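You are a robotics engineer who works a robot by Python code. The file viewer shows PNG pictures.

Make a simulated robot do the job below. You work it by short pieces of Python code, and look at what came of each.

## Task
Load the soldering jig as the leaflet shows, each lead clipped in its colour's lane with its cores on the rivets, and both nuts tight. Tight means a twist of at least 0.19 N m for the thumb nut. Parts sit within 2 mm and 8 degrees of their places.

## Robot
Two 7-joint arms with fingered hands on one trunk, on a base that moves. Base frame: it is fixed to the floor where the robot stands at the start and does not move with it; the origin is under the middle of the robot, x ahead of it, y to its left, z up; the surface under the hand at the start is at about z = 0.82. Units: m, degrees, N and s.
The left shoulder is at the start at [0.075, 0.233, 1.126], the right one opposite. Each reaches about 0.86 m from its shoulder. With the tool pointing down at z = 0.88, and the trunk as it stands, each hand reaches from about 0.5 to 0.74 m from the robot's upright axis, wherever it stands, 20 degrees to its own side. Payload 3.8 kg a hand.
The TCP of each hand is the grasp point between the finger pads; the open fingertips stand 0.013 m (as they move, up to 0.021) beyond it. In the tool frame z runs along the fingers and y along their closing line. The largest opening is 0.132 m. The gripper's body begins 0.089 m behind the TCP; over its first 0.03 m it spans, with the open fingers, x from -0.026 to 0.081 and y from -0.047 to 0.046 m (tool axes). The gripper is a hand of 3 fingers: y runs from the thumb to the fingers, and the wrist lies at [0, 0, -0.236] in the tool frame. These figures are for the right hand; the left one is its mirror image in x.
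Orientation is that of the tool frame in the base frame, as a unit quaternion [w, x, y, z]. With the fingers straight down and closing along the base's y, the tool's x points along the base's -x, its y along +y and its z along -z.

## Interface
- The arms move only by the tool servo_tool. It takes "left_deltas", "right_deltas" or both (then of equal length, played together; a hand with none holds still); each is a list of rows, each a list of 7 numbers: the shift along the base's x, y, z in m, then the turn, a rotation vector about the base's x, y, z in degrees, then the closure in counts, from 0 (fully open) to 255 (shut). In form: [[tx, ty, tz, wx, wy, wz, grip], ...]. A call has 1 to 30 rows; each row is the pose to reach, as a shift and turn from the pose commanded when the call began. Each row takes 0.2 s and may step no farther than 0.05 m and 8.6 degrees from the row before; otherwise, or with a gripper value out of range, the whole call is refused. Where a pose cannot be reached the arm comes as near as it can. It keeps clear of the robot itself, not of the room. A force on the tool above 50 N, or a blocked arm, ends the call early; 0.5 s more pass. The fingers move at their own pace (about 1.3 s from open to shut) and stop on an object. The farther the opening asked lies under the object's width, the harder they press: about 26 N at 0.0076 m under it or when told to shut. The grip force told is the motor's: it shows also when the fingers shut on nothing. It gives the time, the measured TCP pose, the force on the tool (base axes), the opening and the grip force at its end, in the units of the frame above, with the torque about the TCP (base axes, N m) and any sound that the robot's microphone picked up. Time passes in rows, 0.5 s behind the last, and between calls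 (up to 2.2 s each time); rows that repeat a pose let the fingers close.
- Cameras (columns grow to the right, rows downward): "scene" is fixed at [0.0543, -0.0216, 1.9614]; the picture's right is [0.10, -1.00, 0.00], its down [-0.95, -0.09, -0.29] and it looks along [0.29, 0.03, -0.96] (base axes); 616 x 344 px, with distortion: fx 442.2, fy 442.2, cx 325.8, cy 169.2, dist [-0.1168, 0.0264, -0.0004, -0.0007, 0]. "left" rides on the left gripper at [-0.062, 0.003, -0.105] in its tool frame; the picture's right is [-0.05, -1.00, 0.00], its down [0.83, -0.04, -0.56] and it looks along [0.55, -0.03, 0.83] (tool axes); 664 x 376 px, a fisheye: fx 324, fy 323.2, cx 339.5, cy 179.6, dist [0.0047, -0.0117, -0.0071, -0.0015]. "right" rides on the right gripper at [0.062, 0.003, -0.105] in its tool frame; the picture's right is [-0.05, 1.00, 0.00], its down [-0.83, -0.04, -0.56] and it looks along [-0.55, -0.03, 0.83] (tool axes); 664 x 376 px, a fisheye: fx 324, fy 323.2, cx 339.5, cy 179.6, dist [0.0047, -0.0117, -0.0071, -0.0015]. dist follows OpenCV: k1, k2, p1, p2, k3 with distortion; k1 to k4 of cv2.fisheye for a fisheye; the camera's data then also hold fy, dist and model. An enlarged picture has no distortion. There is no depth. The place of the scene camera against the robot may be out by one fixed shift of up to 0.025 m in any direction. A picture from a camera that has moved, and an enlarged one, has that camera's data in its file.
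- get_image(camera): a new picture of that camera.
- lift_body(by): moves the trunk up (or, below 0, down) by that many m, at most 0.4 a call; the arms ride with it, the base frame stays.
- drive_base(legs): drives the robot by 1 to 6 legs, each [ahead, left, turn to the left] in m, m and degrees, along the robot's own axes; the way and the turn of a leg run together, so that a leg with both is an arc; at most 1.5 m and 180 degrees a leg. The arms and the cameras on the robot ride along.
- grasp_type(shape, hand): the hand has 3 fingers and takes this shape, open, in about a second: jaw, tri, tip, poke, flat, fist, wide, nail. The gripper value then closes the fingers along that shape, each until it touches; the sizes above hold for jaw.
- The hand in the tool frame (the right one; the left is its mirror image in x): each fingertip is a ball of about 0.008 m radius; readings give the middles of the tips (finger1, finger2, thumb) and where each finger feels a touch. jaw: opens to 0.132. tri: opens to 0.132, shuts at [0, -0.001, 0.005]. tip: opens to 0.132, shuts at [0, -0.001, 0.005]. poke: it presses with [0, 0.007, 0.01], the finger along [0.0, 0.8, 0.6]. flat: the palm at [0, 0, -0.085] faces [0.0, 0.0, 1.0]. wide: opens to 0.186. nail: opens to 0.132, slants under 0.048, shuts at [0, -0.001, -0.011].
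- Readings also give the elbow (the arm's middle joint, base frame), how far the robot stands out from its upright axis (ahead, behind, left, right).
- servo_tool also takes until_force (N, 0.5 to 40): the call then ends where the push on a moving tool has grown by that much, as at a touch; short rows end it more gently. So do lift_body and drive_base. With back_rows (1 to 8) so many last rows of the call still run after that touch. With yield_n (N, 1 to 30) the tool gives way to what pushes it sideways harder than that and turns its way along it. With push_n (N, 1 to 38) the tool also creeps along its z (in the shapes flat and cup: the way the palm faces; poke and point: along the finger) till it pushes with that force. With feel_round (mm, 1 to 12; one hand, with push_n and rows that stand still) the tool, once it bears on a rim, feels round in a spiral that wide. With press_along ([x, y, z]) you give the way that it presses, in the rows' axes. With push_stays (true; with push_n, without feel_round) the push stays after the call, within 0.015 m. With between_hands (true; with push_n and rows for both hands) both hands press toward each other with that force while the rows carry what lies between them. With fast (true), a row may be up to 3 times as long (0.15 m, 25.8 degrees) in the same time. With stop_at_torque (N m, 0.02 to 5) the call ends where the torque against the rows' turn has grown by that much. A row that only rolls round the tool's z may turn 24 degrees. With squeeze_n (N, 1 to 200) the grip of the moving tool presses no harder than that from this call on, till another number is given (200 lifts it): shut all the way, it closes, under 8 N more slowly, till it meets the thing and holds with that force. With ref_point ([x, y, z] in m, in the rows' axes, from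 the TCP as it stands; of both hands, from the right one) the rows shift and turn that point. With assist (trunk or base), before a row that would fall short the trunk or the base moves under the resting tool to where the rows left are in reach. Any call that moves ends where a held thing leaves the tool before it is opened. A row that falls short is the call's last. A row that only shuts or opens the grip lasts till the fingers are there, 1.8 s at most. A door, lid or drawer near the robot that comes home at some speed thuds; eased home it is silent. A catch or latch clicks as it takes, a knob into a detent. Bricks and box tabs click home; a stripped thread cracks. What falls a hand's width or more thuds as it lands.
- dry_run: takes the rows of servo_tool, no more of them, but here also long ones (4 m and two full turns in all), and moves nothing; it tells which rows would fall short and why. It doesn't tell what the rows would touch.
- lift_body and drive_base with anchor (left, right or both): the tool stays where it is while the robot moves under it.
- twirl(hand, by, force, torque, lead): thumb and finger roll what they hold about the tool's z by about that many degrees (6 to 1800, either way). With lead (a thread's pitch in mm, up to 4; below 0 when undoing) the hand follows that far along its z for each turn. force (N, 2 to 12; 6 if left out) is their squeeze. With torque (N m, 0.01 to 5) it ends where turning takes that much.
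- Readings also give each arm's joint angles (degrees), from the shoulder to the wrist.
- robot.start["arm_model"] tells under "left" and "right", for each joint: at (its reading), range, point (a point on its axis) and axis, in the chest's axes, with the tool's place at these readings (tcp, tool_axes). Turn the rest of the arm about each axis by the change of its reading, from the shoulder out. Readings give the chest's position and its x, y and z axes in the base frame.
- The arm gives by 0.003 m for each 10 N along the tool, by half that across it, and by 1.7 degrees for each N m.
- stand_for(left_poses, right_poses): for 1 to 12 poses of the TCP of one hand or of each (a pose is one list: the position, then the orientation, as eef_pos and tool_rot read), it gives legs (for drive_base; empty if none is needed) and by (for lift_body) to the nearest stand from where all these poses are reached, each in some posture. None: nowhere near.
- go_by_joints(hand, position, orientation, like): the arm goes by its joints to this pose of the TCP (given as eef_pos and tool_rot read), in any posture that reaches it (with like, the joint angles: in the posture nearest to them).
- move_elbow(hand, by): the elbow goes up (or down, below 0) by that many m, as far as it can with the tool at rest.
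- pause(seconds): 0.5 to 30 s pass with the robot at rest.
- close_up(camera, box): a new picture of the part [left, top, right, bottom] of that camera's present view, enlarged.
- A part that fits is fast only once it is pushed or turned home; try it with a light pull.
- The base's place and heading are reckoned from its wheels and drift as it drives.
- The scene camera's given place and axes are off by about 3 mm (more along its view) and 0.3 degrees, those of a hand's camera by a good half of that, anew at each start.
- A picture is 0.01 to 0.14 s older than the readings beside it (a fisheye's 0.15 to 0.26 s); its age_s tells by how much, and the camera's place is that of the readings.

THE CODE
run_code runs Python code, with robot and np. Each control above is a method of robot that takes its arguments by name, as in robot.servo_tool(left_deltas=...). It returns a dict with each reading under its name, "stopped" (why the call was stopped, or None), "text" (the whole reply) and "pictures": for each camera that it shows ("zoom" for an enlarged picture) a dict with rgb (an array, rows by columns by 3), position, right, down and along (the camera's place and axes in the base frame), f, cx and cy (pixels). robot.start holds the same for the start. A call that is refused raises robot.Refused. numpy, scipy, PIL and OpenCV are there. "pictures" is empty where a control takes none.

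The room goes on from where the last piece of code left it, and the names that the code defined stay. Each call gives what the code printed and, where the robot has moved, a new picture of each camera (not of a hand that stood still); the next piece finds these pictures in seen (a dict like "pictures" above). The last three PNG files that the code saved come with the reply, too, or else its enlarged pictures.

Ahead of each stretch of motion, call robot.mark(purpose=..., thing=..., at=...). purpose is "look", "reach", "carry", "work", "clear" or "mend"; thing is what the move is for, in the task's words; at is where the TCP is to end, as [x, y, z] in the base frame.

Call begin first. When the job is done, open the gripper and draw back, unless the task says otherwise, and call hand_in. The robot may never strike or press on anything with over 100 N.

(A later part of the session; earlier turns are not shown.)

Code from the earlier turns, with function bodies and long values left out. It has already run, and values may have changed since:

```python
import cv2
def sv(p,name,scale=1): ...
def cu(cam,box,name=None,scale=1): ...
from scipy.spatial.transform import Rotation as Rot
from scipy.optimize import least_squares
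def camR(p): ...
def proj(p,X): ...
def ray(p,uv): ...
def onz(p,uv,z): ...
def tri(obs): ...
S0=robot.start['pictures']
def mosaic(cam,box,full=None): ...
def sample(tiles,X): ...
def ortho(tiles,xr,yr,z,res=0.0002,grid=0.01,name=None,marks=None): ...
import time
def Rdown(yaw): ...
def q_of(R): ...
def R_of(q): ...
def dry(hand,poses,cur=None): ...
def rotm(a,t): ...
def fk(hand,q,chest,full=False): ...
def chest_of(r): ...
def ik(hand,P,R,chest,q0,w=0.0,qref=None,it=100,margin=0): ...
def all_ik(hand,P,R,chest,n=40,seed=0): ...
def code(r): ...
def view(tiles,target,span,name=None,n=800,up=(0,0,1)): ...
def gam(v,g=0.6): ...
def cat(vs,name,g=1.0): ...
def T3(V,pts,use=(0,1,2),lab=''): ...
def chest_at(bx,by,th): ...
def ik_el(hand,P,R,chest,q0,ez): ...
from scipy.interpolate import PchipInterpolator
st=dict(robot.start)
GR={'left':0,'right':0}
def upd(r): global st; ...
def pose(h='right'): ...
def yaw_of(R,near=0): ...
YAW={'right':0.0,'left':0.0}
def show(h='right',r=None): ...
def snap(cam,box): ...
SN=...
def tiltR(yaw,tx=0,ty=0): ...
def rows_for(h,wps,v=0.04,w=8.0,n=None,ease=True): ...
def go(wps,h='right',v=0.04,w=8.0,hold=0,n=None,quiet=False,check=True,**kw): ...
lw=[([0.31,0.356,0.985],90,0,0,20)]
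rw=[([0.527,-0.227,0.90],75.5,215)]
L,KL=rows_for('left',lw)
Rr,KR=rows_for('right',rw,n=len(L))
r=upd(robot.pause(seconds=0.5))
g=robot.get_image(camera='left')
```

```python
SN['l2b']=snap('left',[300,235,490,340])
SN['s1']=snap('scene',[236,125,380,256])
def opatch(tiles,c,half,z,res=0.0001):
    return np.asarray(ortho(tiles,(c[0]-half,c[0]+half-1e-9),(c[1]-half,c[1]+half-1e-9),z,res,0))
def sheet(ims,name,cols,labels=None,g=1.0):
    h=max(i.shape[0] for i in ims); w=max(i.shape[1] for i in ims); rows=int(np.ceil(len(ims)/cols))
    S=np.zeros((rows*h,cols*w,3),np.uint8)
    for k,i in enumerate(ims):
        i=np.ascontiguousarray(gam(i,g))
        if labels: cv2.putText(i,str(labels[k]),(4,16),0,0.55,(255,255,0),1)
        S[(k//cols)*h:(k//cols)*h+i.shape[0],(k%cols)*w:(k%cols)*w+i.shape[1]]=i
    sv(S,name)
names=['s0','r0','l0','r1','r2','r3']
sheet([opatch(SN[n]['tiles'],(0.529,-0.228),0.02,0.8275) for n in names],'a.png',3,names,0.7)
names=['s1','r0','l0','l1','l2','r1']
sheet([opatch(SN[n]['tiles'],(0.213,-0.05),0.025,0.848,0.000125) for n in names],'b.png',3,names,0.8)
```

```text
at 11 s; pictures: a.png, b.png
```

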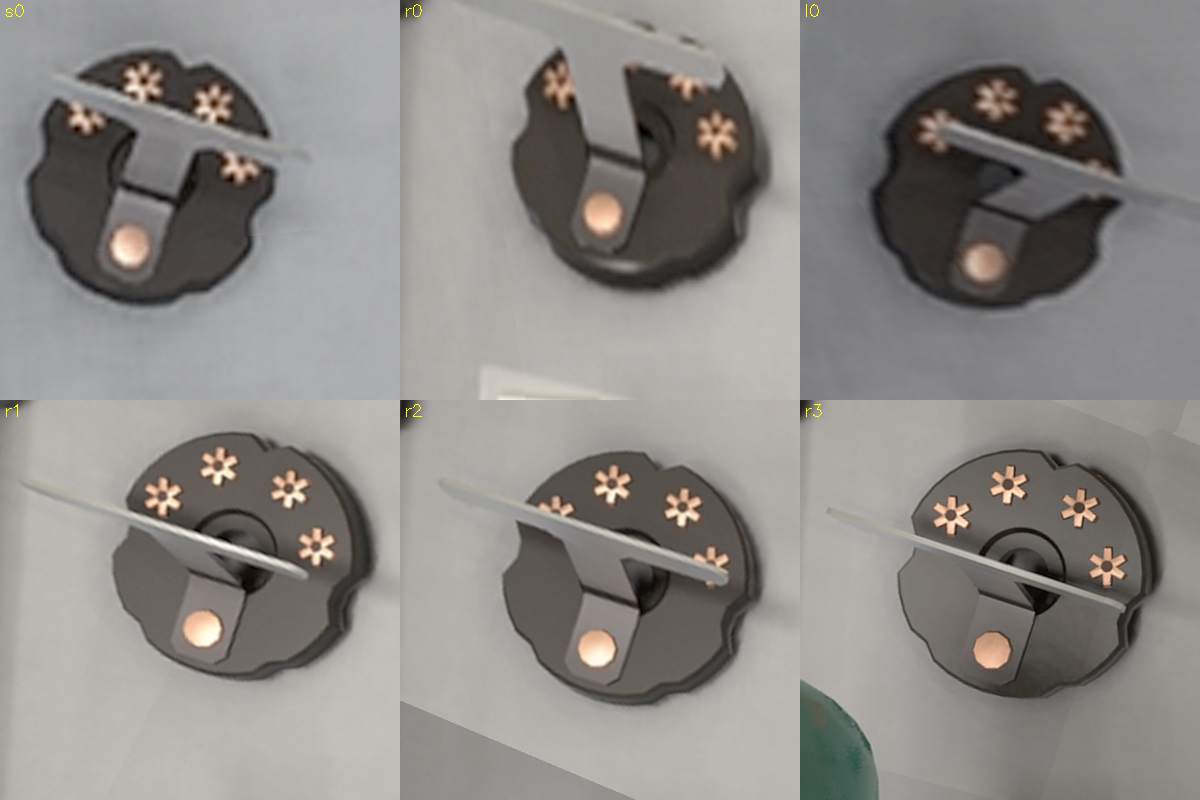

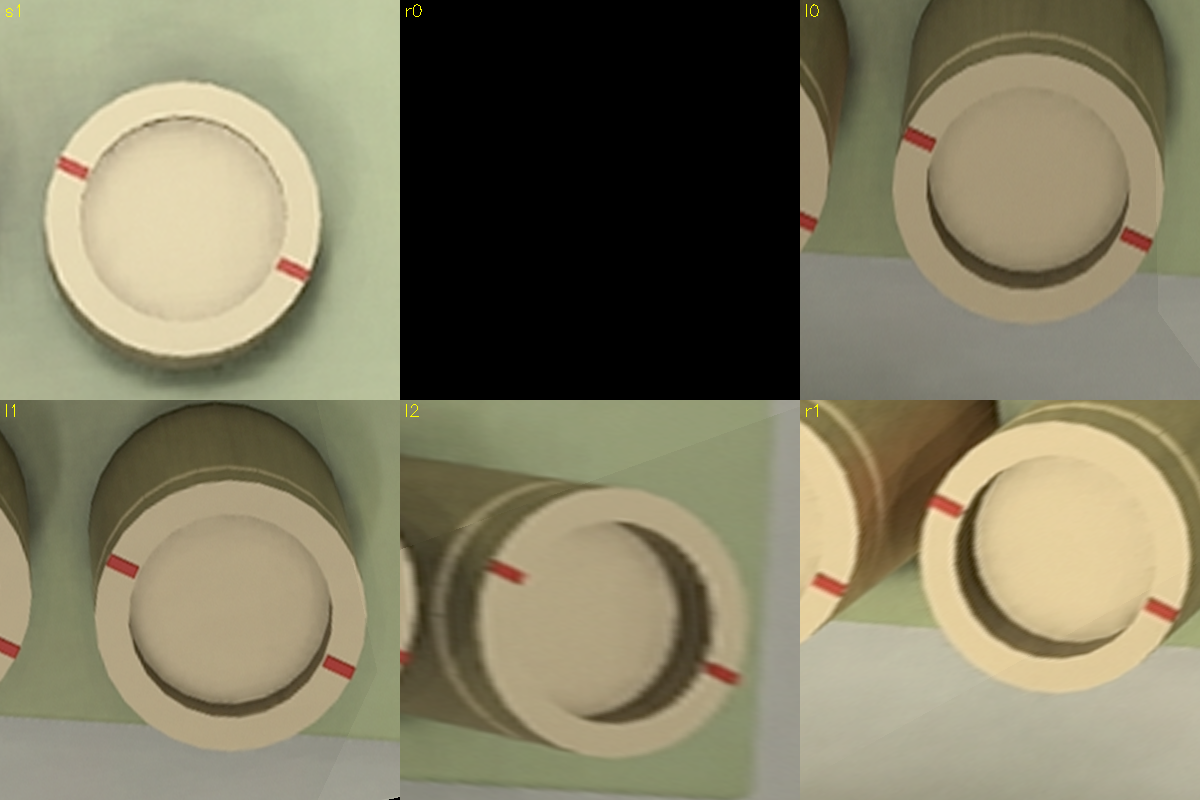

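```python
from scipy import ndimage as ndi
CAL={'right':np.zeros(6),'left':np.zeros(6),'scene':np.zeros(6),'pre':np.zeros(3)}
SC={}   # per-snap corrections
PRE={'r0','l0','r1'}
def campose(n,CAL_=None,sc=None,S=None):
    C=CAL_ or CAL; S=S or SN[n]; t=S['tiles'][0]; Rn=camR(t); u,_,vt=np.linalg.svd(Rn); Rn=u@vt
    c=C[S['cam']]; p=t['position']+Rn.T@c[:3]; Rw=Rn.T@Rot.from_rotvec(c[3:]).as_matrix()   # columns = cam axes
    if n in PRE:
        g=C['pre']; Rz=Rot.from_rotvec([0,0,g[2]]).as_matrix(); p=Rz@p+np.array([g[0],g[1],0]); Rw=Rz@Rw
    s=SC.get(n) if sc is None else sc
    if s is not None: p=p+s[:3]; Rw=Rot.from_rotvec(s[3:]).as_matrix()@Rw
    return p,Rw
def TL(n,raw=False):
    p,Rw=campose(n,sc=np.zeros(6) if raw else None)
    return [dict(t,position=p,right=Rw[:,0],down=Rw[:,1],along=Rw[:,2]) for t in SN[n]['tiles']]
def patch(n,c,half,z,res=0.0001,tiles=None):
    N=int(round(2*half/res)); o=(np.arange(N)-(N-1)/2)*res
    XX,YY=np.meshgrid(c[0]-o,c[1]-o,indexing='ij')
    im=sample(tiles or TL(n),np.c_[XX.ravel(),YY.ravel(),np.full(XX.size,z)]).reshape(N,N,3)
    return im,XX,YY
def m_copper(im):
    R,G,B=im[...,0],im[...,1],im[...,2]; return (R-B>0.22*R)&(R-B>22)&(R-G>8)&(B>0.25*R)
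def m_red(im):
    R,G,B=im[...,0],im[...,1],im[...,2]; return (R-G>0.36*R)&(R-B>0.4*R)&(R>50)
def blobs(n,c,half,z,fn,amin,amax,res=0.0001,close=0,tiles=None):
    im,XX,YY=patch(n,c,half,z,res,tiles); m=fn(im)
    if close: m=ndi.binary_fill_holes(ndi.binary_closing(m,iterations=close))
    lab,k=ndi.label(m); out=[]
    for i in range(1,k+1):
        s=lab==i; a=s.sum()*res*res*1e6
        if amin<a<amax and not(s[0].any() or s[-1].any() or s[:,0].any() or s[:,-1].any()): out.append([XX[s].mean(),YY[s].mean(),a])
    return np.array(out).reshape(-1,3),im
def plate_pts(c,psi):
    a=np.radians(psi+np.array([67.2,24.7,-24.7,-67.2,180])); r=np.array([8.9,8.9,8.9,8.9,8.1])*1e-3
    return np.c_[c[0]+r*np.cos(a),c[1]+r*np.sin(a)]
PL={1:[0.530,-0.229,-18],2:[0.538,-0.292,-134],3:[0.519,-0.356,120],4:[0.557,-0.407,92],5:[0.554,-0.455,105],6:[0.513,-0.453,70]}
def match(B,P,tol=0.0012,maxshift=0.008):
    best=(0,None)
    for b in B:
        for p in P:
            d=b[:2]-p
            if np.linalg.norm(d)>maxshift: continue
            D=np.linalg.norm((P+d)[:,None]-B[None,:,:2],axis=2); ok=D.min(1)<tol
            sc=ok.sum()-D.min(1)[ok].sum()/tol*0.1
            if sc>best[0]: best=(sc,[(i,D[i].argmin()) for i in range(len(P)) if ok[i]])
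    return best[1] or []
OBS={}  # (snap,pt)-> ray in camera frame
PT={}
def addobs(n,pid,X):
    p,Rw=campose(n); v=Rw.T@(np.array(X)-p); OBS[(n,pid)]=v/np.linalg.norm(v); PT.setdefault(pid,np.array(X,float))
ZP=0.8275
def det_plate(n,k,verbose=True):
    c=PL[k]; B,im=blobs(n,c[:2],0.021,ZP,m_copper,3,20,close=3)
    if len(B)<3: return 0
    m=match(B,plate_pts(c[:2],c[2]))
    if len(m)<3: return 0
    full=np.median([B[j,2] for i,j in m]); cnt=0
    for i,j in m:
        if i<4 and B[j,2]<0.85*full: continue
        if i==4 and B[j,2]<10.0: continue
        addobs(n,'P%d_%d'%(k,i),[B[j,0],B[j,1],ZP]); cnt+=1
    if verbose: print(n,k,[(i,round(B[j,2],1)) for i,j in m])
    return cnt
for n in ['s0','r0','l0','r1','r2','r3']:
    for k in PL: det_plate(n,k)
JA=np.radians(-3.1); ex=np.array([np.cos(JA),np.sin(JA)]); ey=np.array([-np.sin(JA),np.cos(JA)])
NEST={k:np.array([0.2125,-0.053])+ey*0.0423*(6-k) for k in range(1,7)}; ZN=0.848
def det_nest(n,k,verbose=True):
    c=NEST[k]; B,im=blobs(n,c,0.025,ZN,m_red,3,14)
    a=np.radians(-24.7+90); P=np.array([c+0.015*np.array([np.cos(a),np.sin(a)]),c-0.015*np.array([np.cos(a),np.sin(a)])])
    if len(B)<2: return 0
    m=match(B,P,0.0015,0.01)
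    if len(m)<2: return 0
    for i,j in m: addobs(n,'N%d_%d'%(k,i),[B[j,0],B[j,1],ZN])
    if verbose: print(n,'N',k,[(i,round(B[j,2],1)) for i,j in m])
    return 2
for n in ['s1','l0','l1','l2','r1']:
    for k in NEST: det_nest(n,k)
```

```text
s0 1 [(0, np.float64(7.3)), (1, np.float64(12.0)), (2, np.float64(11.8)), (3, np.float64(7.7)), (4, np.float64(15.9))]
s0 2 [(0, np.float64(12.7)), (1, np.float64(12.8)), (2, np.float64(14.4)), (3, np.float64(14.1)), (4, np.float64(15.6))]
s0 3 [(1, np.float64(13.3)), (2, np.float64(13.4)), (3, np.float64(13.0))]
s0 4 [(0, np.float64(12.6)), (1, np.float64(13.4)), (2, np.float64(13.4)), (3, np.float64(12.7)), (4, np.float64(15.7))]
s0 5 [(0, np.float64(13.0)), (1, np.float64(12.7)), (2, np.float64(12.2)), (3, np.float64(12.2)), (4, np.float64(10.5))]
s0 6 [(0, np.float64(12.1)), (1, np.float64(12.7)), (2, np.float64(12.9)), (3, np.float64(12.3)), (4, np.float64(15.0))]
r0 1 [(0, np.float64(11.0)), (2, np.float64(6.5)), (3, np.float64(16.1)), (4, np.float64(16.9))]
r0 2 [(0, np.float64(16.4)), (1, np.float64(16.4)), (2, np.float64(15.9)), (3, np.float64(16.1)), (4, np.float64(11.9))]
r0 3 [(1, np.float64(15.2)), (2, np.float64(14.9)), (3, np.float64(14.8))]
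r0 4 [(1, np.float64(15.9)), (2, np.float64(16.2)), (3, np.float64(15.6)), (4, np.float64(18.2))]
r0 5 [(0, np.float64(15.7)), (1, np.float64(15.9)), (2, np.float64(16.1)), (3, np.float64(16.4))]
r0 6 [(0, np.float64(15.6)), (1, np.float64(15.4)), (2, np.float64(15.3)), (3, np.float64(13.8)), (4, np.float64(17.2))]
l0 1 [(0, np.float64(7.8)), (1, np.float64(12.4)), (2, np.float64(12.4)), (4, np.float64(14.6))]
l0 2 [(1, np.float64(9.6)), (2, np.float64(10.0)), (3, np.float64(12.7)), (4, np.float64(15.2))]
l0 3 [(1, np.float64(14.7)), (2, np.float64(13.8)), (3, np.float64(13.2))]
l0 4 [(0, np.float64(14.5)), (1, np.float64(15.6)), (2, np.float64(13.9)), (3, np.float64(13.3))]
l0 5 [(0, np.float64(13.4)), (1, np.float64(14.1)), (2, np.float64(13.0)), (3, np.float64(13.8))]
l0 6 [(0, np.float64(13.8)), (1, np.float64(12.6)), (2, np.float64(13.5)), (3, np.float64(12.8)), (4, np.float64(6.9))]
r1 1 [(0, np.float64(11.6)), (1, np.float64(11.8)), (2, np.float64(11.8)), (3, np.float64(12.0)), (4, np.float64(14.5))]
r1 2 [(0, np.float64(11.7)), (1, np.float64(10.9)), (2, np.float64(10.4)), (3, np.float64(11.3)), (4, np.float64(13.9))]
r1 3 [(1, np.float64(10.9)), (2, np.float64(11.1)), (3, np.float64(11.0))]
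r1 4 [(0, np.float64(11.0)), (1, np.float64(11.1)), (2, np.float64(11.1)), (3, np.float64(11.0)), (4, np.float64(13.3))]
r2 1 [(0, np.float64(5.0)), (1, np.float64(11.9)), (2, np.float64(11.7)), (3, np.float64(5.7)), (4, np.float64(14.4))]
r2 2 [(0, np.float64(11.4)), (1, np.float64(11.5)), (2, np.float64(11.5)), (3, np.float64(11.7)), (4, np.float64(14.3))]
r2 3 [(1, np.float64(11.0)), (2, np.float64(11.3)), (3, np.float64(11.3))]
r3 1 [(0, np.float64(10.2)), (1, np.float64(10.0)), (2, np.float64(9.5)), (3, np.float64(9.9)), (4, np.float64(12.6))]
s1 N 1 [(0, np.float64(5.5)), (1, np.float64(5.5))]
s1 N 2 [(0, np.float64(5.6)), (1, np.float64(5.8))]
s1 N 3 [(0, np.float64(5.4)), (1, np.float64(5.6))]
s1 N 4 [(0, np.float64(5.5)), (1, np.float64(5.6))]
s1 N 5 [(0, np.float64(5.6)), (1, np.float64(5.6))]
s1 N 6 [(0, np.float64(5.5)), (1, np.float64(5.8))]
l0 N 3 [(0, np.float64(6.7)), (1, np.float64(6.7))]
l0 N 4 [(0, np.float64(6.6)), (1, np.float64(6.9))]
l0 N 5 [(0, np.float64(6.9)), (1, np.float64(6.9))]
l0 N 6 [(0, np.float64(6.9)), (1, np.float64(6.8))]
l1 N 3 [(0, np.float64(6.6)), (1, np.float64(6.6))]
l1 N 4 [(0, np.float64(6.5)), (1, np.float64(6.5))]
l1 N 5 [(0, np.float64(6.7)), (1, np.float64(6.6))]
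l1 N 6 [(0, np.float64(6.7)), (1, np.float64(6.6))]
l2 N 1 [(0, np.float64(6.6)), (1, np.float64(7.1))]
l2 N 2 [(0, np.float64(6.7)), (1, np.float64(7.3))]
l2 N 3 [(0, np.float64(6.7)), (1, np.float64(7.6))]
l2 N 4 [(0, np.float64(6.6)), (1, np.float64(7.7))]
l2 N 5 [(0, np.float64(6.8)), (1, np.float64(7.9))]
l2 N 6 [(0, np.float64(7.0)), (1, np.float64(6.5))]
r1 N 3 [(0, np.float64(8.7)), (1, np.float64(7.0))]
r1 N 4 [(0, np.float64(8.4)), (1, np.float64(6.6))]
r1 N 5 [(0, np.float64(7.9)), (1, np.float64(6.9))]
r1 N 6 [(0, np.float64(8.8)), (1, np.float64(6.6))]
at 11 s; pictures: none, as the robot has not moved
```

```python
PL[3][2]=128
for key_ in [k for k in OBS if k[1].startswith('P3')]: del OBS[key_]
for k in list(PT):
    if k.startswith('P3'): del PT[k]
for n in ['s0','r0','l0','r1','r2']: det_plate(n,3)
def m_yel(im):
    R,G,B=im[...,0],im[...,1],im[...,2]; return (R-B>0.55*R)&(G>0.65*R)&(R>G)&(R>60)
def m_blue(im):
    R,G,B=im[...,0],im[...,1],im[...,2]; return (B-R>0.35*B)&(B>G*1.15)&(B>50)
COL={1:m_yel,2:m_red,3:m_blue,4:m_red,5:m_blue,6:m_yel}; ZB=0.831
PATCH={k:np.array([0.317,-0.058])+ey*0.0427*(6-k) for k in range(1,7)}
def det_patch(n,k):
    B,im=blobs(n,PATCH[k],0.028,ZB,COL[k],730,860,res=0.0002)
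    if len(B)==1: addobs(n,'C%d'%k,[B[0,0],B[0,1],ZB]); print(n,'C',k,B[0]); return 1
    return 0
for n in ['s1','l0','l1','l2']:
    for k in range(1,7): det_patch(n,k)
from scipy.sparse import lil_matrix
def BA(sig_pos=0.0003,sig_rot=0.0004,verbose=True,extra=None):
    cnt={}
    for (n,p) in OBS: cnt[p]=cnt.get(p,0)+1
    pts=[p for p in PT if cnt.get(p,0)>=2]; obs=[(k,v) for k,v in OBS.items() if k[1] in pts]
    sn=sorted({k[0] for k,v in obs if SN[k[0]]['cam']!='scene'})
    x0=np.r_[CAL['right'],CAL['left'],CAL['scene'],CAL['pre'],np.concatenate([SC.get(n,np.zeros(6)) for n in sn]),np.concatenate([PT[p] for p in pts])]
    alln=sorted({k[0] for k,v in obs}); oi=np.array([alln.index(k[0]) for k,v in obs]); pi=np.array([pts.index(k[1]) for k,v in obs]); V=np.array([v for k,v in obs])
    sig=np.array([0.00008 if SN[k[0]]['cam']=='scene' else 0.0003 for k,v in obs])
    def unpack(x):
        C={'right':x[:6],'left':x[6:12],'scene':x[12:18],'pre':x[18:21]}; S={n:x[21+6*i:27+6*i] for i,n in enumerate(sn)}; return C,S,x[21+6*len(sn):].reshape(-1,3)
    def f(x):
        C,S,X=unpack(x); cp=[campose(n,C,S.get(n,np.zeros(6))) for n in alln]
        P=np.array([c[0] for c in cp])[oi]; Rw=np.array([c[1] for c in cp])[oi]
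        d=X[pi]-P; d/=np.linalg.norm(d,axis=1,keepdims=True); e=(np.einsum('nij,nj->ni',Rw,V)-d)/sig[:,None]
        nn=np.linalg.norm(e,axis=1,keepdims=True); e=e/(1+(nn/2)**2)**0.25
        pr=np.r_[C['right']/np.repeat([0.002,0.003],3),C['left']/np.repeat([0.002,0.003],3),C['scene']/np.repeat([0.015,0.005],3),C['pre']/np.array([0.005,0.005,0.01])]
        ps=np.concatenate([S[n]/np.repeat([sig_pos,sig_rot],3)/(3 if n in('r2','l1') else 1) for n in sn])
        return np.r_[e.ravel(),pr,ps,extra(C,dict(zip(pts,X))) if extra else []]
    s=least_squares(f,x0,x_scale=1e-3,method='lm'); C,S,X=unpack(s.x)
    cov=np.linalg.inv(s.jac.T@s.jac); sd=np.sqrt(np.diag(cov))
    CAL.update({k:v.copy() for k,v in C.items()}); SC.update({k:v.copy() for k,v in S.items()}); PT.update(dict(zip(pts,X.copy())))
    if verbose:
        e=np.linalg.norm(s.fun[:3*len(obs)].reshape(-1,3),axis=1)
        for i,k in enumerate(['right','left','scene']): print(k,(CAL[k][:3]*1e3).round(2),np.degrees(CAL[k][3:]).round(3),'sd',(sd[6*i:6*i+3]*1e3).round(2),np.degrees(sd[6*i+3:6*i+6]).round(3))
        print('pre',CAL['pre'])
        for i,n in enumerate(alln): print(n,'n',(oi==i).sum(),'rms %.2f'%np.sqrt((e[oi==i]**2).mean()),(SC[n][:3]*1e3).round(2) if n in SC else '',np.degrees(SC[n][3:]).round(3) if n in SC else '')
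    return dict(zip(pts,sd[21+6*len(sn):].reshape(-1,3)))
t=time.time(); sd=BA(); print(time.time()-t)
for p in sorted(PT):
    if p in sd and (p[0]!='P' or p[-1] in '14'): print(p,PT[p],(sd[p]*1e3).round(2))
```

```text
s0 3 [(0, np.float64(13.2)), (1, np.float64(13.3)), (2, np.float64(13.4)), (3, np.float64(13.0)), (4, np.float64(11.6))]
r0 3 [(0, np.float64(15.2)), (1, np.float64(15.2)), (2, np.float64(14.9)), (3, np.float64(14.8)), (4, np.float64(9.0))]
l0 3 [(0, np.float64(14.9)), (1, np.float64(14.7)), (2, np.float64(13.8)), (3, np.float64(13.2)), (4, np.float64(8.8))]
r1 3 [(0, np.float64(10.8)), (1, np.float64(10.9)), (2, np.float64(11.1)), (3, np.float64(11.0)), (4, np.float64(13.0))]
r2 3 [(1, np.float64(11.0)), (2, np.float64(11.3)), (3, np.float64(11.3))]
s1 C 1 [  0.3302   0.1585 785.48  ]
s1 C 2 [  0.3277   0.116  785.72  ]
s1 C 3 [  0.3252   0.0734 779.16  ]
s1 C 4 [  0.3227   0.0309 786.08  ]
s1 C 5 [  0.3202  -0.0116 780.48  ]
s1 C 6 [  0.3177  -0.0542 785.8   ]
l0 C 4 [  0.3224   0.0251 791.76  ]
l0 C 5 [  0.3197  -0.0173 785.36  ]
l0 C 6 [  0.3172  -0.0597 792.56  ]
l1 C 1 [  0.3285   0.1518 808.16  ]
l1 C 2 [  0.3258   0.1092 798.56  ]
l1 C 3 [  0.3231   0.0665 790.48  ]
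l1 C 4 [  0.3203   0.024  794.08  ]
l1 C 5 [  0.3176  -0.0186 788.68  ]
l1 C 6 [  0.315   -0.0611 792.2   ]
l2 C 1 [  0.3286   0.1454 791.64  ]
l2 C 2 [  0.3259   0.1033 787.96  ]
l2 C 3 [  0.323    0.0611 783.92  ]
l2 C 4 [  0.3203   0.0191 791.64  ]
l2 C 5 [  0.3175  -0.0229 782.44  ]
l2 C 6 [  0.3147  -0.0645 788.56  ]
right [-1.33 -0.01  1.24] [-0.066  0.389 -0.275] sd [0.76 0.94 1.24] [0.056 0.069 0.075]
left [ 0.92 -2.51 -2.08] [-0.244  0.313 -0.009] sd [0.58 0.87 1.21] [0.049 0.061 0.073]
scene [ 5.99 -3.84  8.87] [-0.16   0.119  0.063] sd [1.41 2.17 2.48] [0.101 0.067 0.078]
pre [-0.0014  0.0005 -0.0008]
l0 n 33 rms 0.60 [ 0.09  0.19 -0.2 ] [ 0.002 -0.024 -0.023]
l1 n 14 rms 0.46 [ 0.69  0.83 -0.73] [0.013 0.006 0.051]
l2 n 18 rms 0.73 [0.29 0.   0.31] [-0.028 -0.     0.022]
r0 n 24 rms 0.52 [-0.08 -0.49 -0.3 ] [-0.014  0.015 -0.031]
r1 n 28 rms 0.79 [-0.02  0.3   0.57] [0.024 0.002 0.042]
r2 n 11 rms 0.49 [ 0.79  0.06 -1.29] [-0.006 -0.008 -0.054]
r3 n 5 rms 0.23 [-0.45 -0.1  -0.15] [-0.003  0.008  0.003]
s0 n 27 rms 0.59  
s1 n 18 rms 0.56  
5.409295320510864
C1 [0.3318 0.1489 0.8328] [0.46 0.5  1.2 ]
C2 [0.3293 0.1068 0.8329] [0.44 0.47 1.2 ]
C3 [0.3267 0.0646 0.8331] [0.43 0.45 1.21]
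C4 [0.3242 0.0225 0.833 ] [0.43 0.44 1.21]
C5 [ 0.3216 -0.0197  0.8331] [0.43 0.45 1.22]
C6 [ 0.3191 -0.0618  0.8331] [0.45 0.46 1.22]
N1_0 [0.2323 0.169  0.8467] [0.46 0.51 1.21]
N1_1 [0.2197 0.1418 0.847 ] [0.45 0.49 1.21]
N2_0 [0.2298 0.1269 0.8468] [0.44 0.47 1.21]
N2_1 [0.2171 0.0996 0.847 ] [0.44 0.46 1.22]
N3_0 [0.2273 0.0848 0.8469] [0.43 0.45 1.22]
N3_1 [0.2146 0.0575 0.8469] [0.43 0.44 1.22]
N4_0 [0.2248 0.0427 0.8469] [0.43 0.43 1.22]
N4_1 [0.2122 0.0153 0.8472] [0.43 0.43 1.22]
N5_0 [0.2223 0.0004 0.8472] [0.43 0.43 1.22]
N5_1 [ 0.2097 -0.0269  0.8473] [0.44 0.44 1.23]
N6_0 [ 0.2199 -0.0417  0.8474] [0.44 0.45 1.23]
N6_1 [ 0.2071 -0.069   0.8474] [0.46 0.47 1.23]
P1_1 [ 0.5402 -0.2289  0.8287] [0.74 0.74 1.24]
P1_4 [ 0.5238 -0.2275  0.8291] [0.71 0.72 1.24]
P2_1 [ 0.536  -0.3018  0.8289] [0.79 0.83 1.26]
P2_4 [ 0.5445 -0.2878  0.8291] [0.79 0.81 1.25]
P3_1 [ 0.5127 -0.3532  0.829 ] [0.81 0.88 1.26]
P3_4 [ 0.5249 -0.3637  0.8304] [0.84 0.91 1.31]
P4_1 [ 0.5538 -0.4001  0.8292] [0.9  0.97 1.28]
P4_4 [ 0.5578 -0.4159  0.8298] [0.92 1.   1.31]
P5_1 [ 0.5491 -0.4496  0.8294] [0.95 1.05 1.29]
P6_1 [ 0.5144 -0.445   0.8291] [0.91 1.03 1.29]
P6_4 [ 0.5115 -0.4611  0.8296] [0.96 1.06 1.37]
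at 11 s; pictures: none, as the robot has not moved
```

```python
# nominal hand-eye from the data
def handeye(ns):
    o=[];Rs=[]
    for n in ns:
        S=SN[n]; t=S['tiles'][0]; o.append(S['R'].inv().apply(t['position']-S['p'])); Rs.append((S['R'].inv()*Rot.from_matrix(camR(t).T)))
    return np.array(o),Rs
o,Rs=handeye(['r0','r1','r2','r3']); print(o); 
for R_ in Rs: print(R_.as_matrix().T.ravel())
HE_R=Rot.concatenate(Rs).mean().as_matrix(); HE_t=o.mean(0)
def toolpose(n,raw=False):
    S=SN[n]; t=S['tiles'][0]; R_=Rot.from_matrix(camR(t).T).as_matrix()@HE_R.T; p=S['p'].copy()
    s=SC.get(n)
    if s is not None and not raw: p=p+s[:3]; R_=Rot.from_rotvec(s[3:]).as_matrix()@R_
    return p,R_
def draw_sphere(v,img,X,r,col=(255,0,255)):
    a=X-v['position']; d=np.linalg.norm(a); a/=d; e1=np.cross(a,[0.3,0.5,0.8]); e1/=np.linalg.norm(e1); e2=np.cross(a,e1)
    th=np.linspace(0,2*np.pi,90); rr=r*np.sqrt(1-(r/d)**2); C=X-a*r*r/d
    for u in proj(v,C+rr*(np.outer(np.cos(th),e1)+np.outer(np.sin(th),e2))): cv2.circle(img,(int(round(u[0])),int(round(u[1]))),1,col,-1)
tips=np.array([[0.012,0.0178,0.0048],[-0.012,0.0178,0.0048],[0,-0.0189,0.0039]])
p,R_=toolpose('r3'); W=p+tips@R_.T
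v=view(TL('r3'),p+R_@[0,0,0.005],0.075,n=1100,up=-R_[:,2]); img=gam(v,0.7).copy()
for X in W: draw_sphere(v,img,X,0.008)
sv(img,'a.png'); VF=v
v=view(TL('l2b'),p+[0,0,0.0],0.2,n=900); img=gam(v,0.7).copy()
for X in W: draw_sphere(v,img,X,0.008)
sv(img,'b.png')
```

```text
[[ 0.0619  0.002  -0.1049]
 [ 0.0622  0.0035 -0.104 ]
 [ 0.0616  0.0045 -0.1048]
 [ 0.0613  0.0039 -0.1076]]
[-0.0524  0.9986 -0.0007 -0.8301 -0.044  -0.5559 -0.5551 -0.0285  0.8313]
[-0.0529  0.9986 -0.0006 -0.8302 -0.0443 -0.5557 -0.555  -0.0289  0.8314]
[-0.0516  0.9987  0.0019 -0.8317 -0.0419 -0.5537 -0.5529 -0.0301  0.8327]
[-0.0535  0.9986 -0.0019 -0.8317 -0.0456 -0.5533 -0.5526 -0.028   0.833 ]
at 11 s; pictures: a.png, b.png
```

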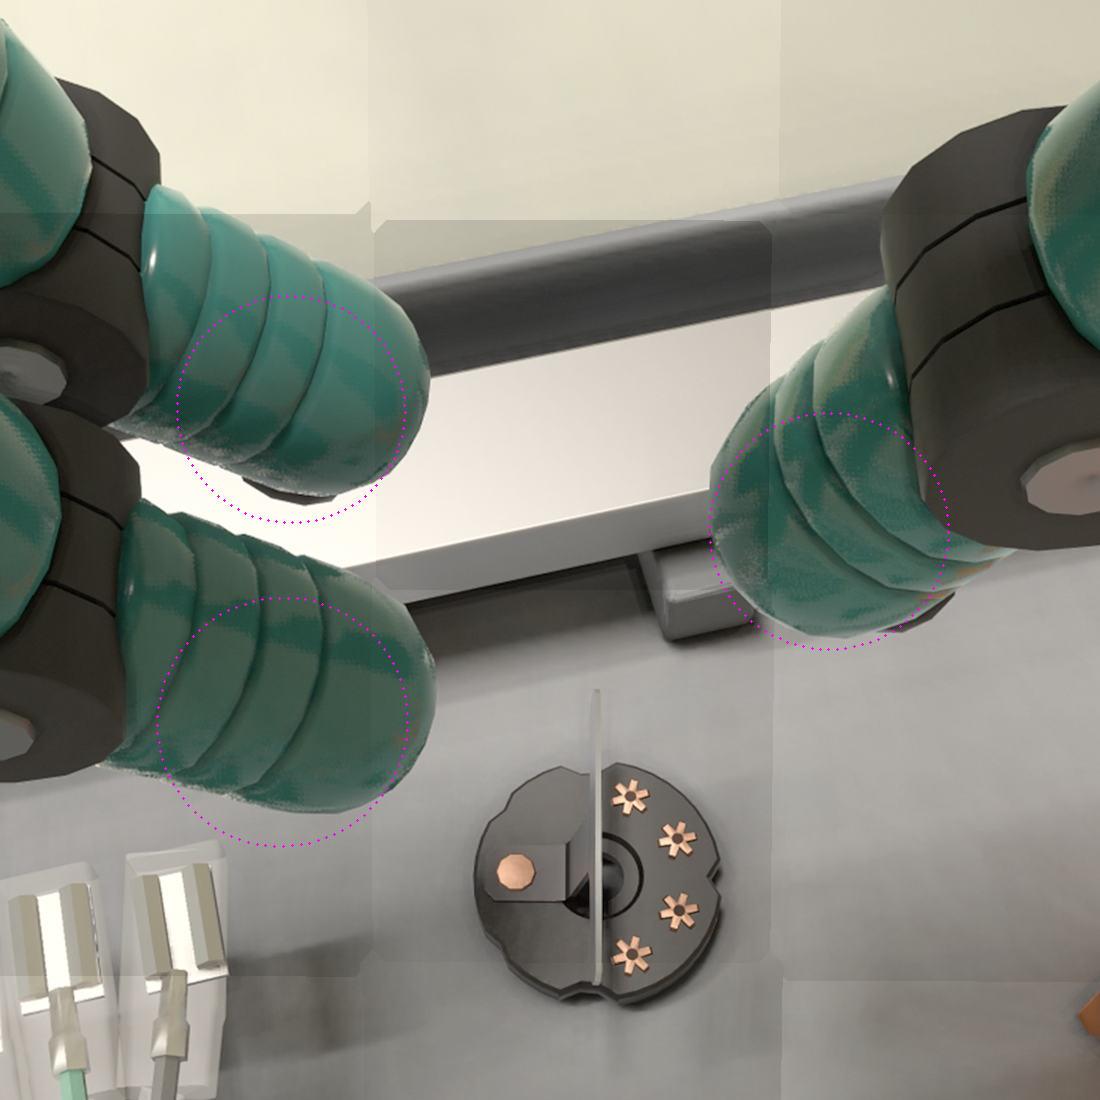

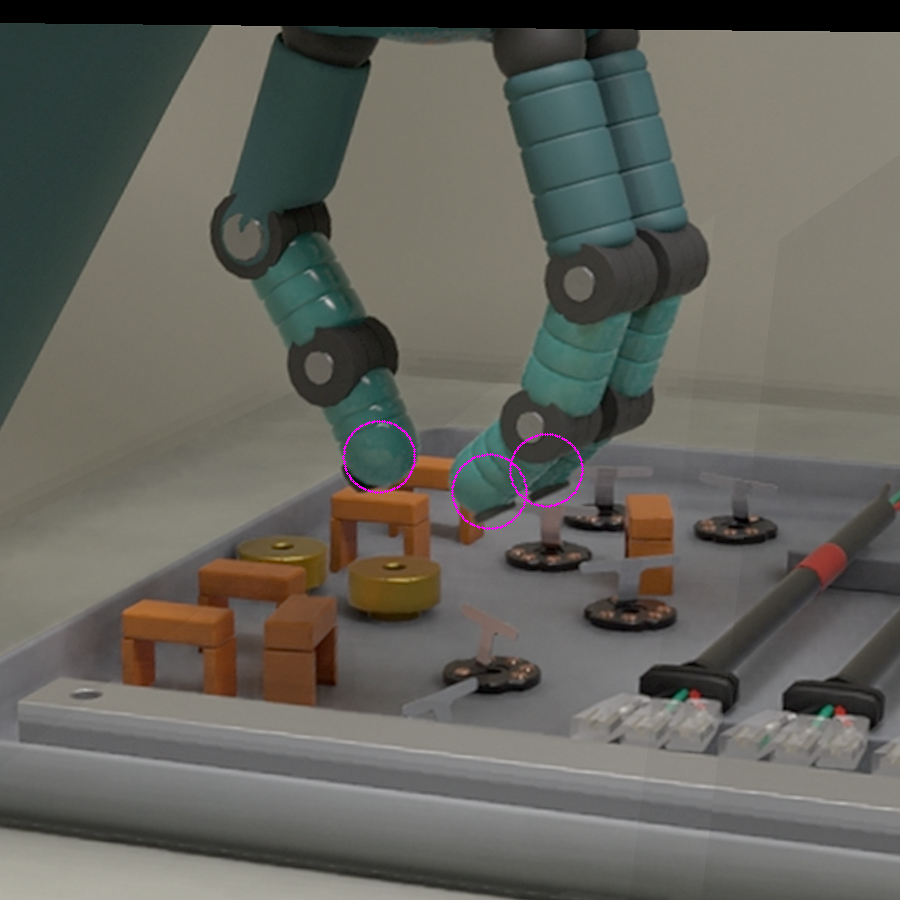

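```python
for n in ['r1','r2','r3','l1','l2','l2b']:
    print(n,SN[n]['p'],np.unique(np.array([np.r_[t['position'],t['along']] for t in SN[n]['tiles']]),axis=0))
g=robot.get_image(camera='right'); print(g.keys(), g['text']); print({k:v for k,v in g['pictures']['right'].items() if k!='rgb'})
print({k:v for k,v in seen['right'].items() if k!='rgb'})
d=robot.dry_run(right_deltas=[[0,0,0,0,0,0,215]]); print(d['text'])
print(st['text'])
```

```text
r1 [ 0.5003 -0.31    0.9906] [[ 0.4722 -0.3653  1.0948  0.2488  0.4944 -0.8329]]
r2 [ 0.4543 -0.2523  0.9908] [[ 0.4345 -0.3108  1.0956  0.1679  0.5276 -0.8327]]
r3 [ 0.5279 -0.2276  0.899 ] [[ 0.5087 -0.286   1.0066  0.1658  0.5278 -0.833 ]]
l1 [ 0.3501 -0.0344  0.989 ] [[ 0.4098 -0.022   1.0927 -0.5428 -0.1171 -0.8317]]
l2 [0.3101 0.3549 0.9845] [[ 0.306   0.4485  1.0624  0.0235 -0.8057 -0.5918]]
l2b [0.3101 0.3549 0.9845] [[ 0.306   0.4485  1.0624  0.0235 -0.8057 -0.5918]]
dict_keys(['stopped', 'text', 'taken', 'pictures']) taken
{'position': array([ 0.5087, -0.286 ,  1.0066]), 'right': array([-0.9532,  0.3025,  0.0019]), 'down': array([0.253 , 0.7936, 0.5533]), 'along': array([ 0.1658,  0.5278, -0.833 ]), 'f': 324.0, 'cx': 339.5, 'cy': 179.6, 'fy': 323.2, 'dist': array([ 0.0047, -0.0117, -0.0071, -0.0015]), 'model': 'fisheye', 'age_s': 0.207}
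{'position': array([ 0.5087, -0.286 ,  1.0066]), 'right': array([-0.9532,  0.3025,  0.0019]), 'down': array([0.253 , 0.7936, 0.5533]), 'along': array([ 0.1658,  0.5278, -0.833 ]), 'f': 324.0, 'cx': 339.5, 'cy': 179.6, 'fy': 323.2, 'dist': array([ 0.0047, -0.0117, -0.0071, -0.0015]), 'model': 'fisheye', 'age_s': 0.207}
every row is in reach
right fingertips at the last pose, as now bent (base frame): [[0.507, -0.234, 0.895], [0.513, -0.211, 0.895], [0.546, -0.232, 0.896]]
time_s: 10.8
left_eef_pos: [0.3101, 0.3549, 0.9845]
left_tool_rot: [-0.124, -0.694, 0.698, -0.121]
left_force: [-0.5, -0.1, -0.5]
left_mean force: [0.42, -0.28, 0.32]
left_moment: [0.01, -0.01, 0.03]
left_grip_width: 0.1323
left_grasp_force: 0.0
left_shape: jaw
left_fingertips: [[-0.0116, 0.0741, 0.0045], [0.0118, 0.0734, 0.0055], [0.0, -0.0748, 0.0043]]
left_joint angles: [99.2, 95.0, -71.1, 103.0, -58.1, 82.5, 21.1]
left_elbow: [0.0247, 0.5244, 1.2018]
right_eef_pos: [0.5279, -0.2276, 0.899]
right_tool_rot: [0.0, -0.612, 0.791, 0.0]
right_force: [0.2, 1.2, -1.0]
right_mean force: [0.39, 0.58, 0.2]
right_moment: [0.0, 0.0, -0.01]
right_grip_width: 0.019
right_grasp_force: 0.1
right_shape: tip
right_fingertips: [[0.0117, 0.0174, 0.0047], [-0.012, 0.0181, 0.0049], [-0.0008, -0.0189, 0.0039]]
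right_joint angles: [98.4, 68.1, -72.4, 81.5, -85.7, 87.7, 59.2]
right_elbow: [0.2958, -0.4181, 1.1452]
trunk travel left (down, up): [-0.415, 0.067]
robot x, y, heading: [-0.085, -0.0276, 9.5]
stands out: [0.638, 0.28, 0.597, 0.516]
chest position: [-0.0632, -0.0212, 1.1198]
chest axes: [[0.9199, 0.149, -0.3626], [-0.1599, 0.9871, 0.0], [0.358, 0.058, 0.9319]]
at 11 s; pictures: scene
```

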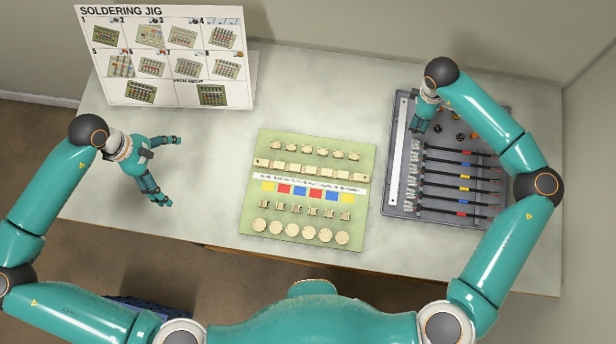

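```python
p,R_=toolpose('r2'); tipsO=np.array([[0.012,0.074,0.005],[-0.012,0.074,0.005],[0,-0.075,0.004]]); W=p+tipsO@R_.T
ims=[]
for c in [W[:2].mean(0),W[2]]:
    v=view(TL('r2'),c,0.06,n=700,up=-R_[:,2]); img=gam(v,0.7).copy()
    for X in W: draw_sphere(v,img,X,0.008)
    ims.append(img)
sheet(ims,'a.png',2)
SN['tmp']=snap('left',[400,280,450,340])
p,R_=toolpose('r3'); W=p+tips@R_.T
SC['tmp']=SC['l2']; SC['l2b']=SC['l2']
v=view(TL('tmp'),p+[0,0,0.005],0.1,n=1000); img=gam(v,0.6).copy()
for X in W: draw_sphere(v,img,X,0.008)
sv(img,'b.png')
```

```text
at 11 s; pictures: a.png, b.png
```

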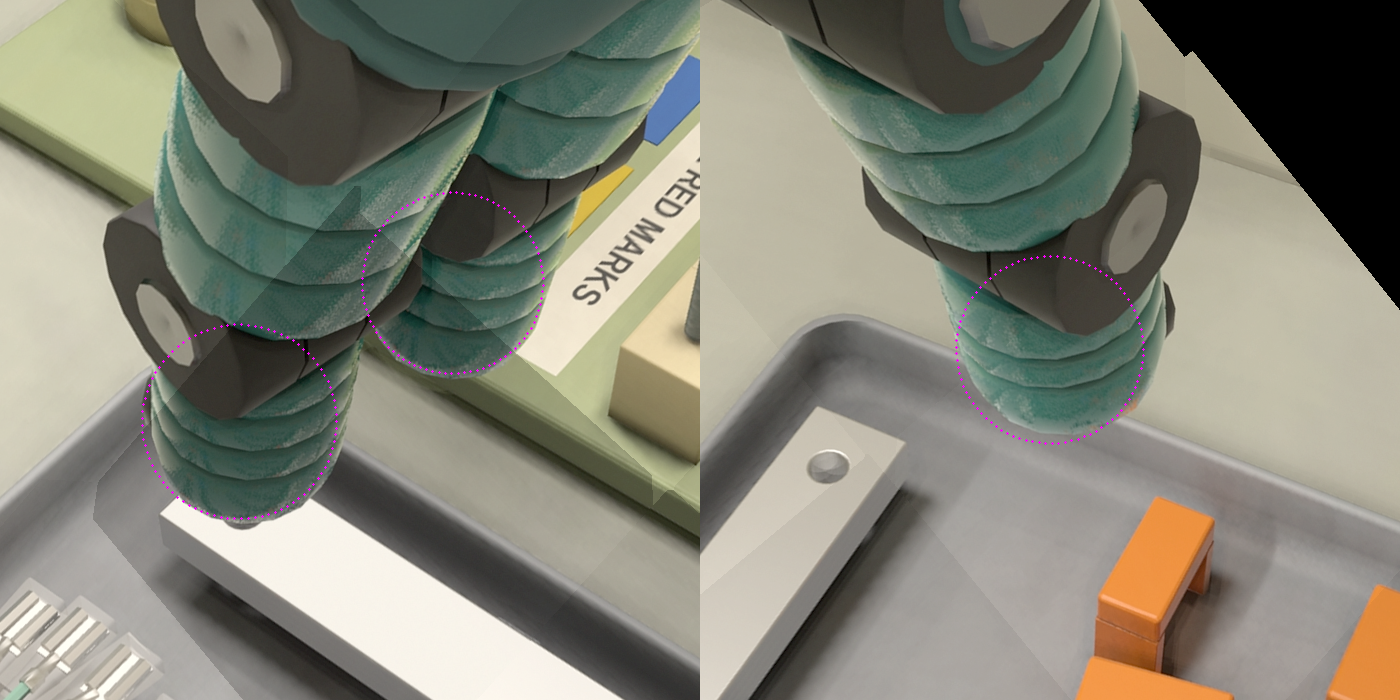

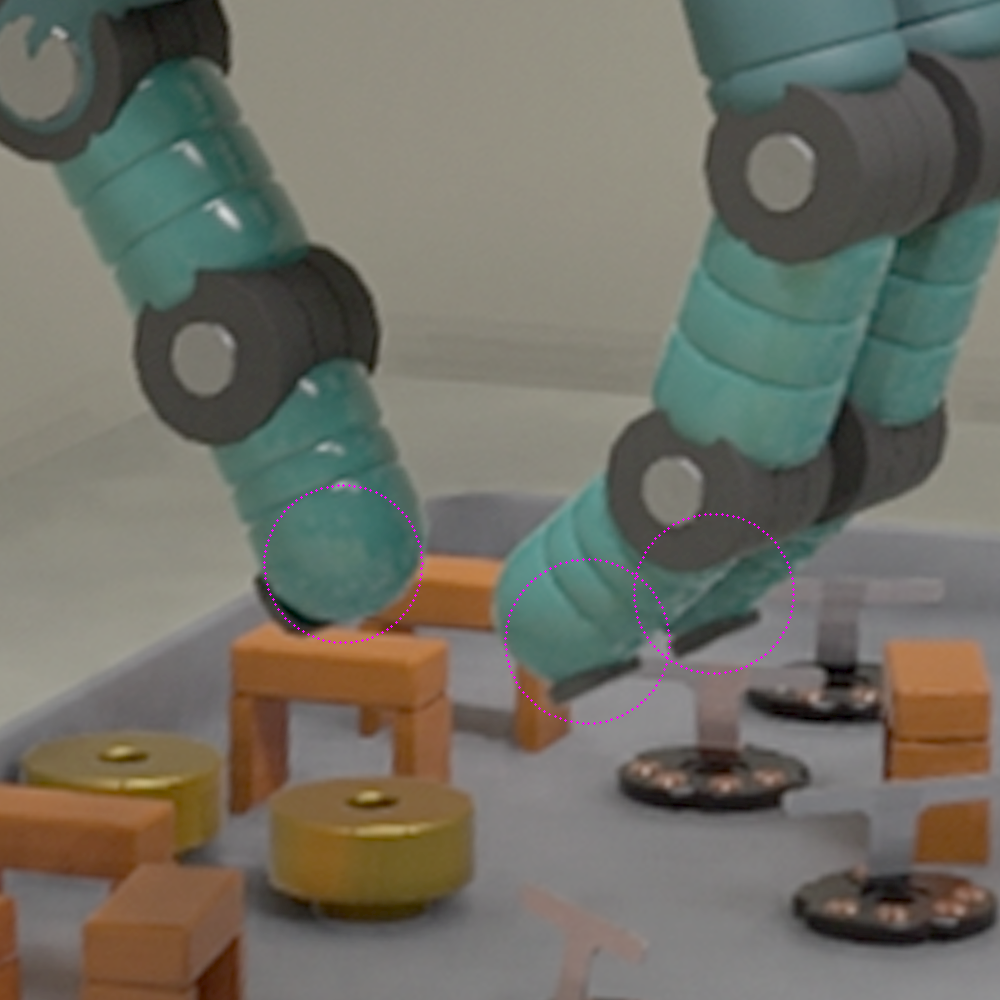

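```python
r=upd(robot.pause(seconds=0.5)); show('right'); print(r['right_fingertips'])
g=robot.get_image(camera='right'); print(g['pictures']['right']['position'])
SN['r4']=snap('right',[270,60,420,200])
p,R_=toolpose('r4'); W=p+np.array(r['right_fingertips'])@R_.T
v=view(TL('r4'),p+R_@[0,0,0.005],0.075,n=1100,up=-R_[:,2]); img=gam(v,0.7).copy()
for X in W: draw_sphere(v,img,X,0.008)
sv(img,'a.png')
```

```text
right t=11.3 [ 0.5279 -0.2276  0.8991] yaw 75.46 z-axis [ 0.  0. -1.] F [0.2, 0.3, -1.2] M [-0.02, 0.02, 0.03] w 0.0199 gf 0.0 q [98.4, 68.1, -72.4, 81.5, -85.6, 87.7, 59.2] el [0.2958, -0.4181, 1.1452] stopped: None
[[0.0117, 0.0174, 0.0047], [-0.012, 0.0181, 0.0049], [-0.0008, -0.0189, 0.0039]]
[ 0.5087 -0.286   1.0067]
at 11 s; pictures: scene, a.png
```

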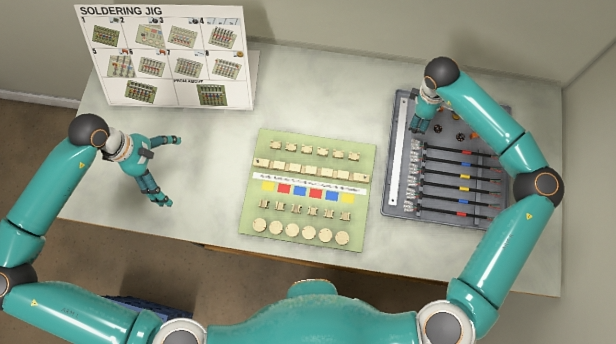

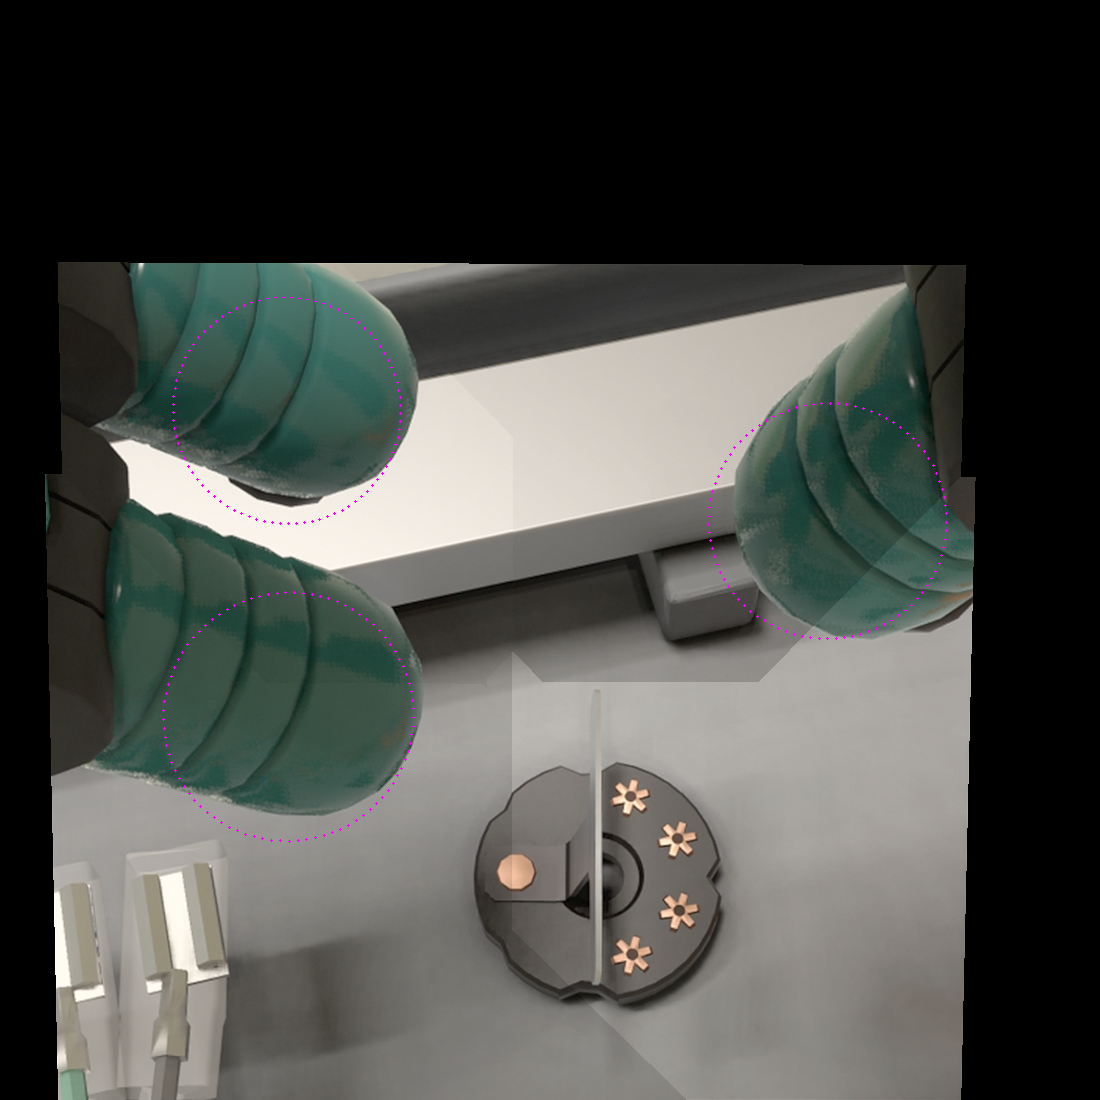

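```python
HE_t=np.array([0.062,0.003,-0.105])
HE={'right':(HE_t,HE_R)}
o,Rs=handeye(['l0','l1','l2']); print(o); HE['left']=(np.array([-0.062,0.003,-0.105]),Rot.concatenate(Rs).mean().as_matrix())
def campose(n,CAL_=None,sc=None,S=None):
    C=CAL_ or CAL; S=S or SN[n]
    if 'nom' not in S:
        t=S['tiles'][0]; Rn=camR(t); u,_,vt=np.linalg.svd(Rn); Rn=(u@vt).T; pn=np.array(t['position'],float)
        if S['cam']!='scene':
            ht,hR=HE[S['cam']]; Rn=Rot.concatenate([Rot.from_matrix(Rn),S['R']*Rot.from_matrix(hR)]).mean().as_matrix()
            pn=(pn+S['p']+Rn@hR.T@ht)/2
        S['nom']=(pn,Rn)
    pn,Rn=S['nom']; c=C[S['cam']]; p=pn+Rn@c[:3]; Rw=Rn@Rot.from_rotvec(c[3:]).as_matrix()
    if n in PRE:
        g=C['pre']; Rz=Rot.from_rotvec([0,0,g[2]]).as_matrix(); p=Rz@p+np.array([g[0],g[1],0]); Rw=Rz@Rw
    s=SC.get(n) if sc is None else sc
    if s is not None: p=p+s[:3]; Rw=Rot.from_rotvec(s[3:]).as_matrix()@Rw
    return p,Rw
def toolpose(n):
    cam=SN[n]['cam']; ht,hR=HE[cam]; c=CAL[cam]; p,Rw=campose(n); Rn=Rw@Rot.from_rotvec(c[3:]).as_matrix().T; Rt=Rn@hR.T
    return p-Rn@c[:3]-Rt@ht,Rt
det_plate('r4',1)
def ex_f(C,X):
    # fingertips seen: camera ~1.1 mm toward +y of the first fit; flat table
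    zs=np.array([X[k][2] for k in X if k[0]=='N']); zp=np.array([X[k][2] for k in X if k[0]=='P' and k[-1] in '0123']); zc=np.array([X[k][2] for k in X if k[0]=='C'])
    return np.r_[(C['right'][0]+0.0003)/0.0004,(zs-zs.mean())/0.00005,(zp-zp.mean())/0.0001,(zc-zc.mean())/0.00005]
sd=BA(0.00055,0.0012,extra=ex_f)
for n in ['r3','r4']: print(toolpose(n)[0],toolpose(n)[1][:,2])
for p in ['P1_0','P1_1','P1_2','P1_3','P1_4','N1_0','N1_1','N6_0','N6_1','C1','C6']: print(p,PT[p])
SC['l2b']=SC['tmp']=SC['l2']
c=PT['P2_4']*0.5+0.25*(PT['P2_1']+PT['P2_2'])+[0,0,0.005]
VA=[view(TL(n),c,0.045,n=600) for n in ['r0','r1','l0','l2b']]
sheet([v['rgb'] for v in VA],'a.png',2,g=0.6)
```

```text
[[-0.0596  0.0021 -0.1063]
 [-0.0609  0.0024 -0.1037]
 [-0.0614  0.0049 -0.1052]]
r4 1 [(0, np.float64(10.1)), (1, np.float64(9.8)), (2, np.float64(9.6)), (3, np.float64(9.5)), (4, np.float64(12.1))]
right [-0.28 -1.06  0.74] [-0.139  0.279 -0.014] sd [0.37 1.06 1.31] [0.072 0.082 0.092]
left [ 1.86 -0.7  -2.28] [-0.162  0.102  0.042] sd [0.77 1.01 1.23] [0.058 0.072 0.084]
scene [ 8.41 -4.08  7.58] [-0.161  0.03   0.288] sd [1.49 2.3  2.45] [0.109 0.069 0.087]
pre [-0.0015 -0.0008 -0.0004]
l0 n 33 rms 0.64 [-0.02  0.09 -0.04] [ 0.054 -0.038 -0.038]
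l1 n 14 rms 0.50 [ 1.6   0.51 -1.93] [ 0.023  0.12  -0.   ]
l2 n 18 rms 0.67 [0.25 0.1  0.35] [-0.051 -0.058  0.065]
r0 n 24 rms 0.42 [-0.1  -0.39 -0.28] [-0.017  0.059 -0.092]
r1 n 28 rms 0.76 [0.1  0.29 0.12] [ 0.112 -0.007  0.1  ]
r2 n 11 rms 0.36 [ 0.93  0.27 -1.18] [-0.12  -0.015  0.   ]
r3 n 5 rms 0.18 [-0.26 -0.06  0.06] [-0.002  0.01   0.009]
r4 n 5 rms 0.26 [-0.27 -0.11  0.14] [-0.003  0.01   0.009]
s0 n 27 rms 0.54  
s1 n 18 rms 0.67  
[ 0.5272 -0.2273  0.9003] [-0.0012 -0.0006 -1.    ]
[ 0.5272 -0.2273  0.9005] [-0.0011 -0.0006 -1.    ]
P1_0 [ 0.5366 -0.2245  0.8287]
P1_1 [ 0.5396 -0.2301  0.8287]
P1_2 [ 0.5374 -0.2371  0.8286]
P1_3 [ 0.5316 -0.2399  0.8287]
P1_4 [ 0.5233 -0.2287  0.829 ]
N1_0 [0.2329 0.1691 0.8478]
N1_1 [0.2202 0.1418 0.8478]
N6_0 [ 0.2197 -0.0418  0.8478]
N6_1 [ 0.2069 -0.0691  0.8478]
C1 [0.3324 0.1486 0.8337]
C6 [ 0.319  -0.0622  0.8337]
at 11 s; pictures: a.png
```

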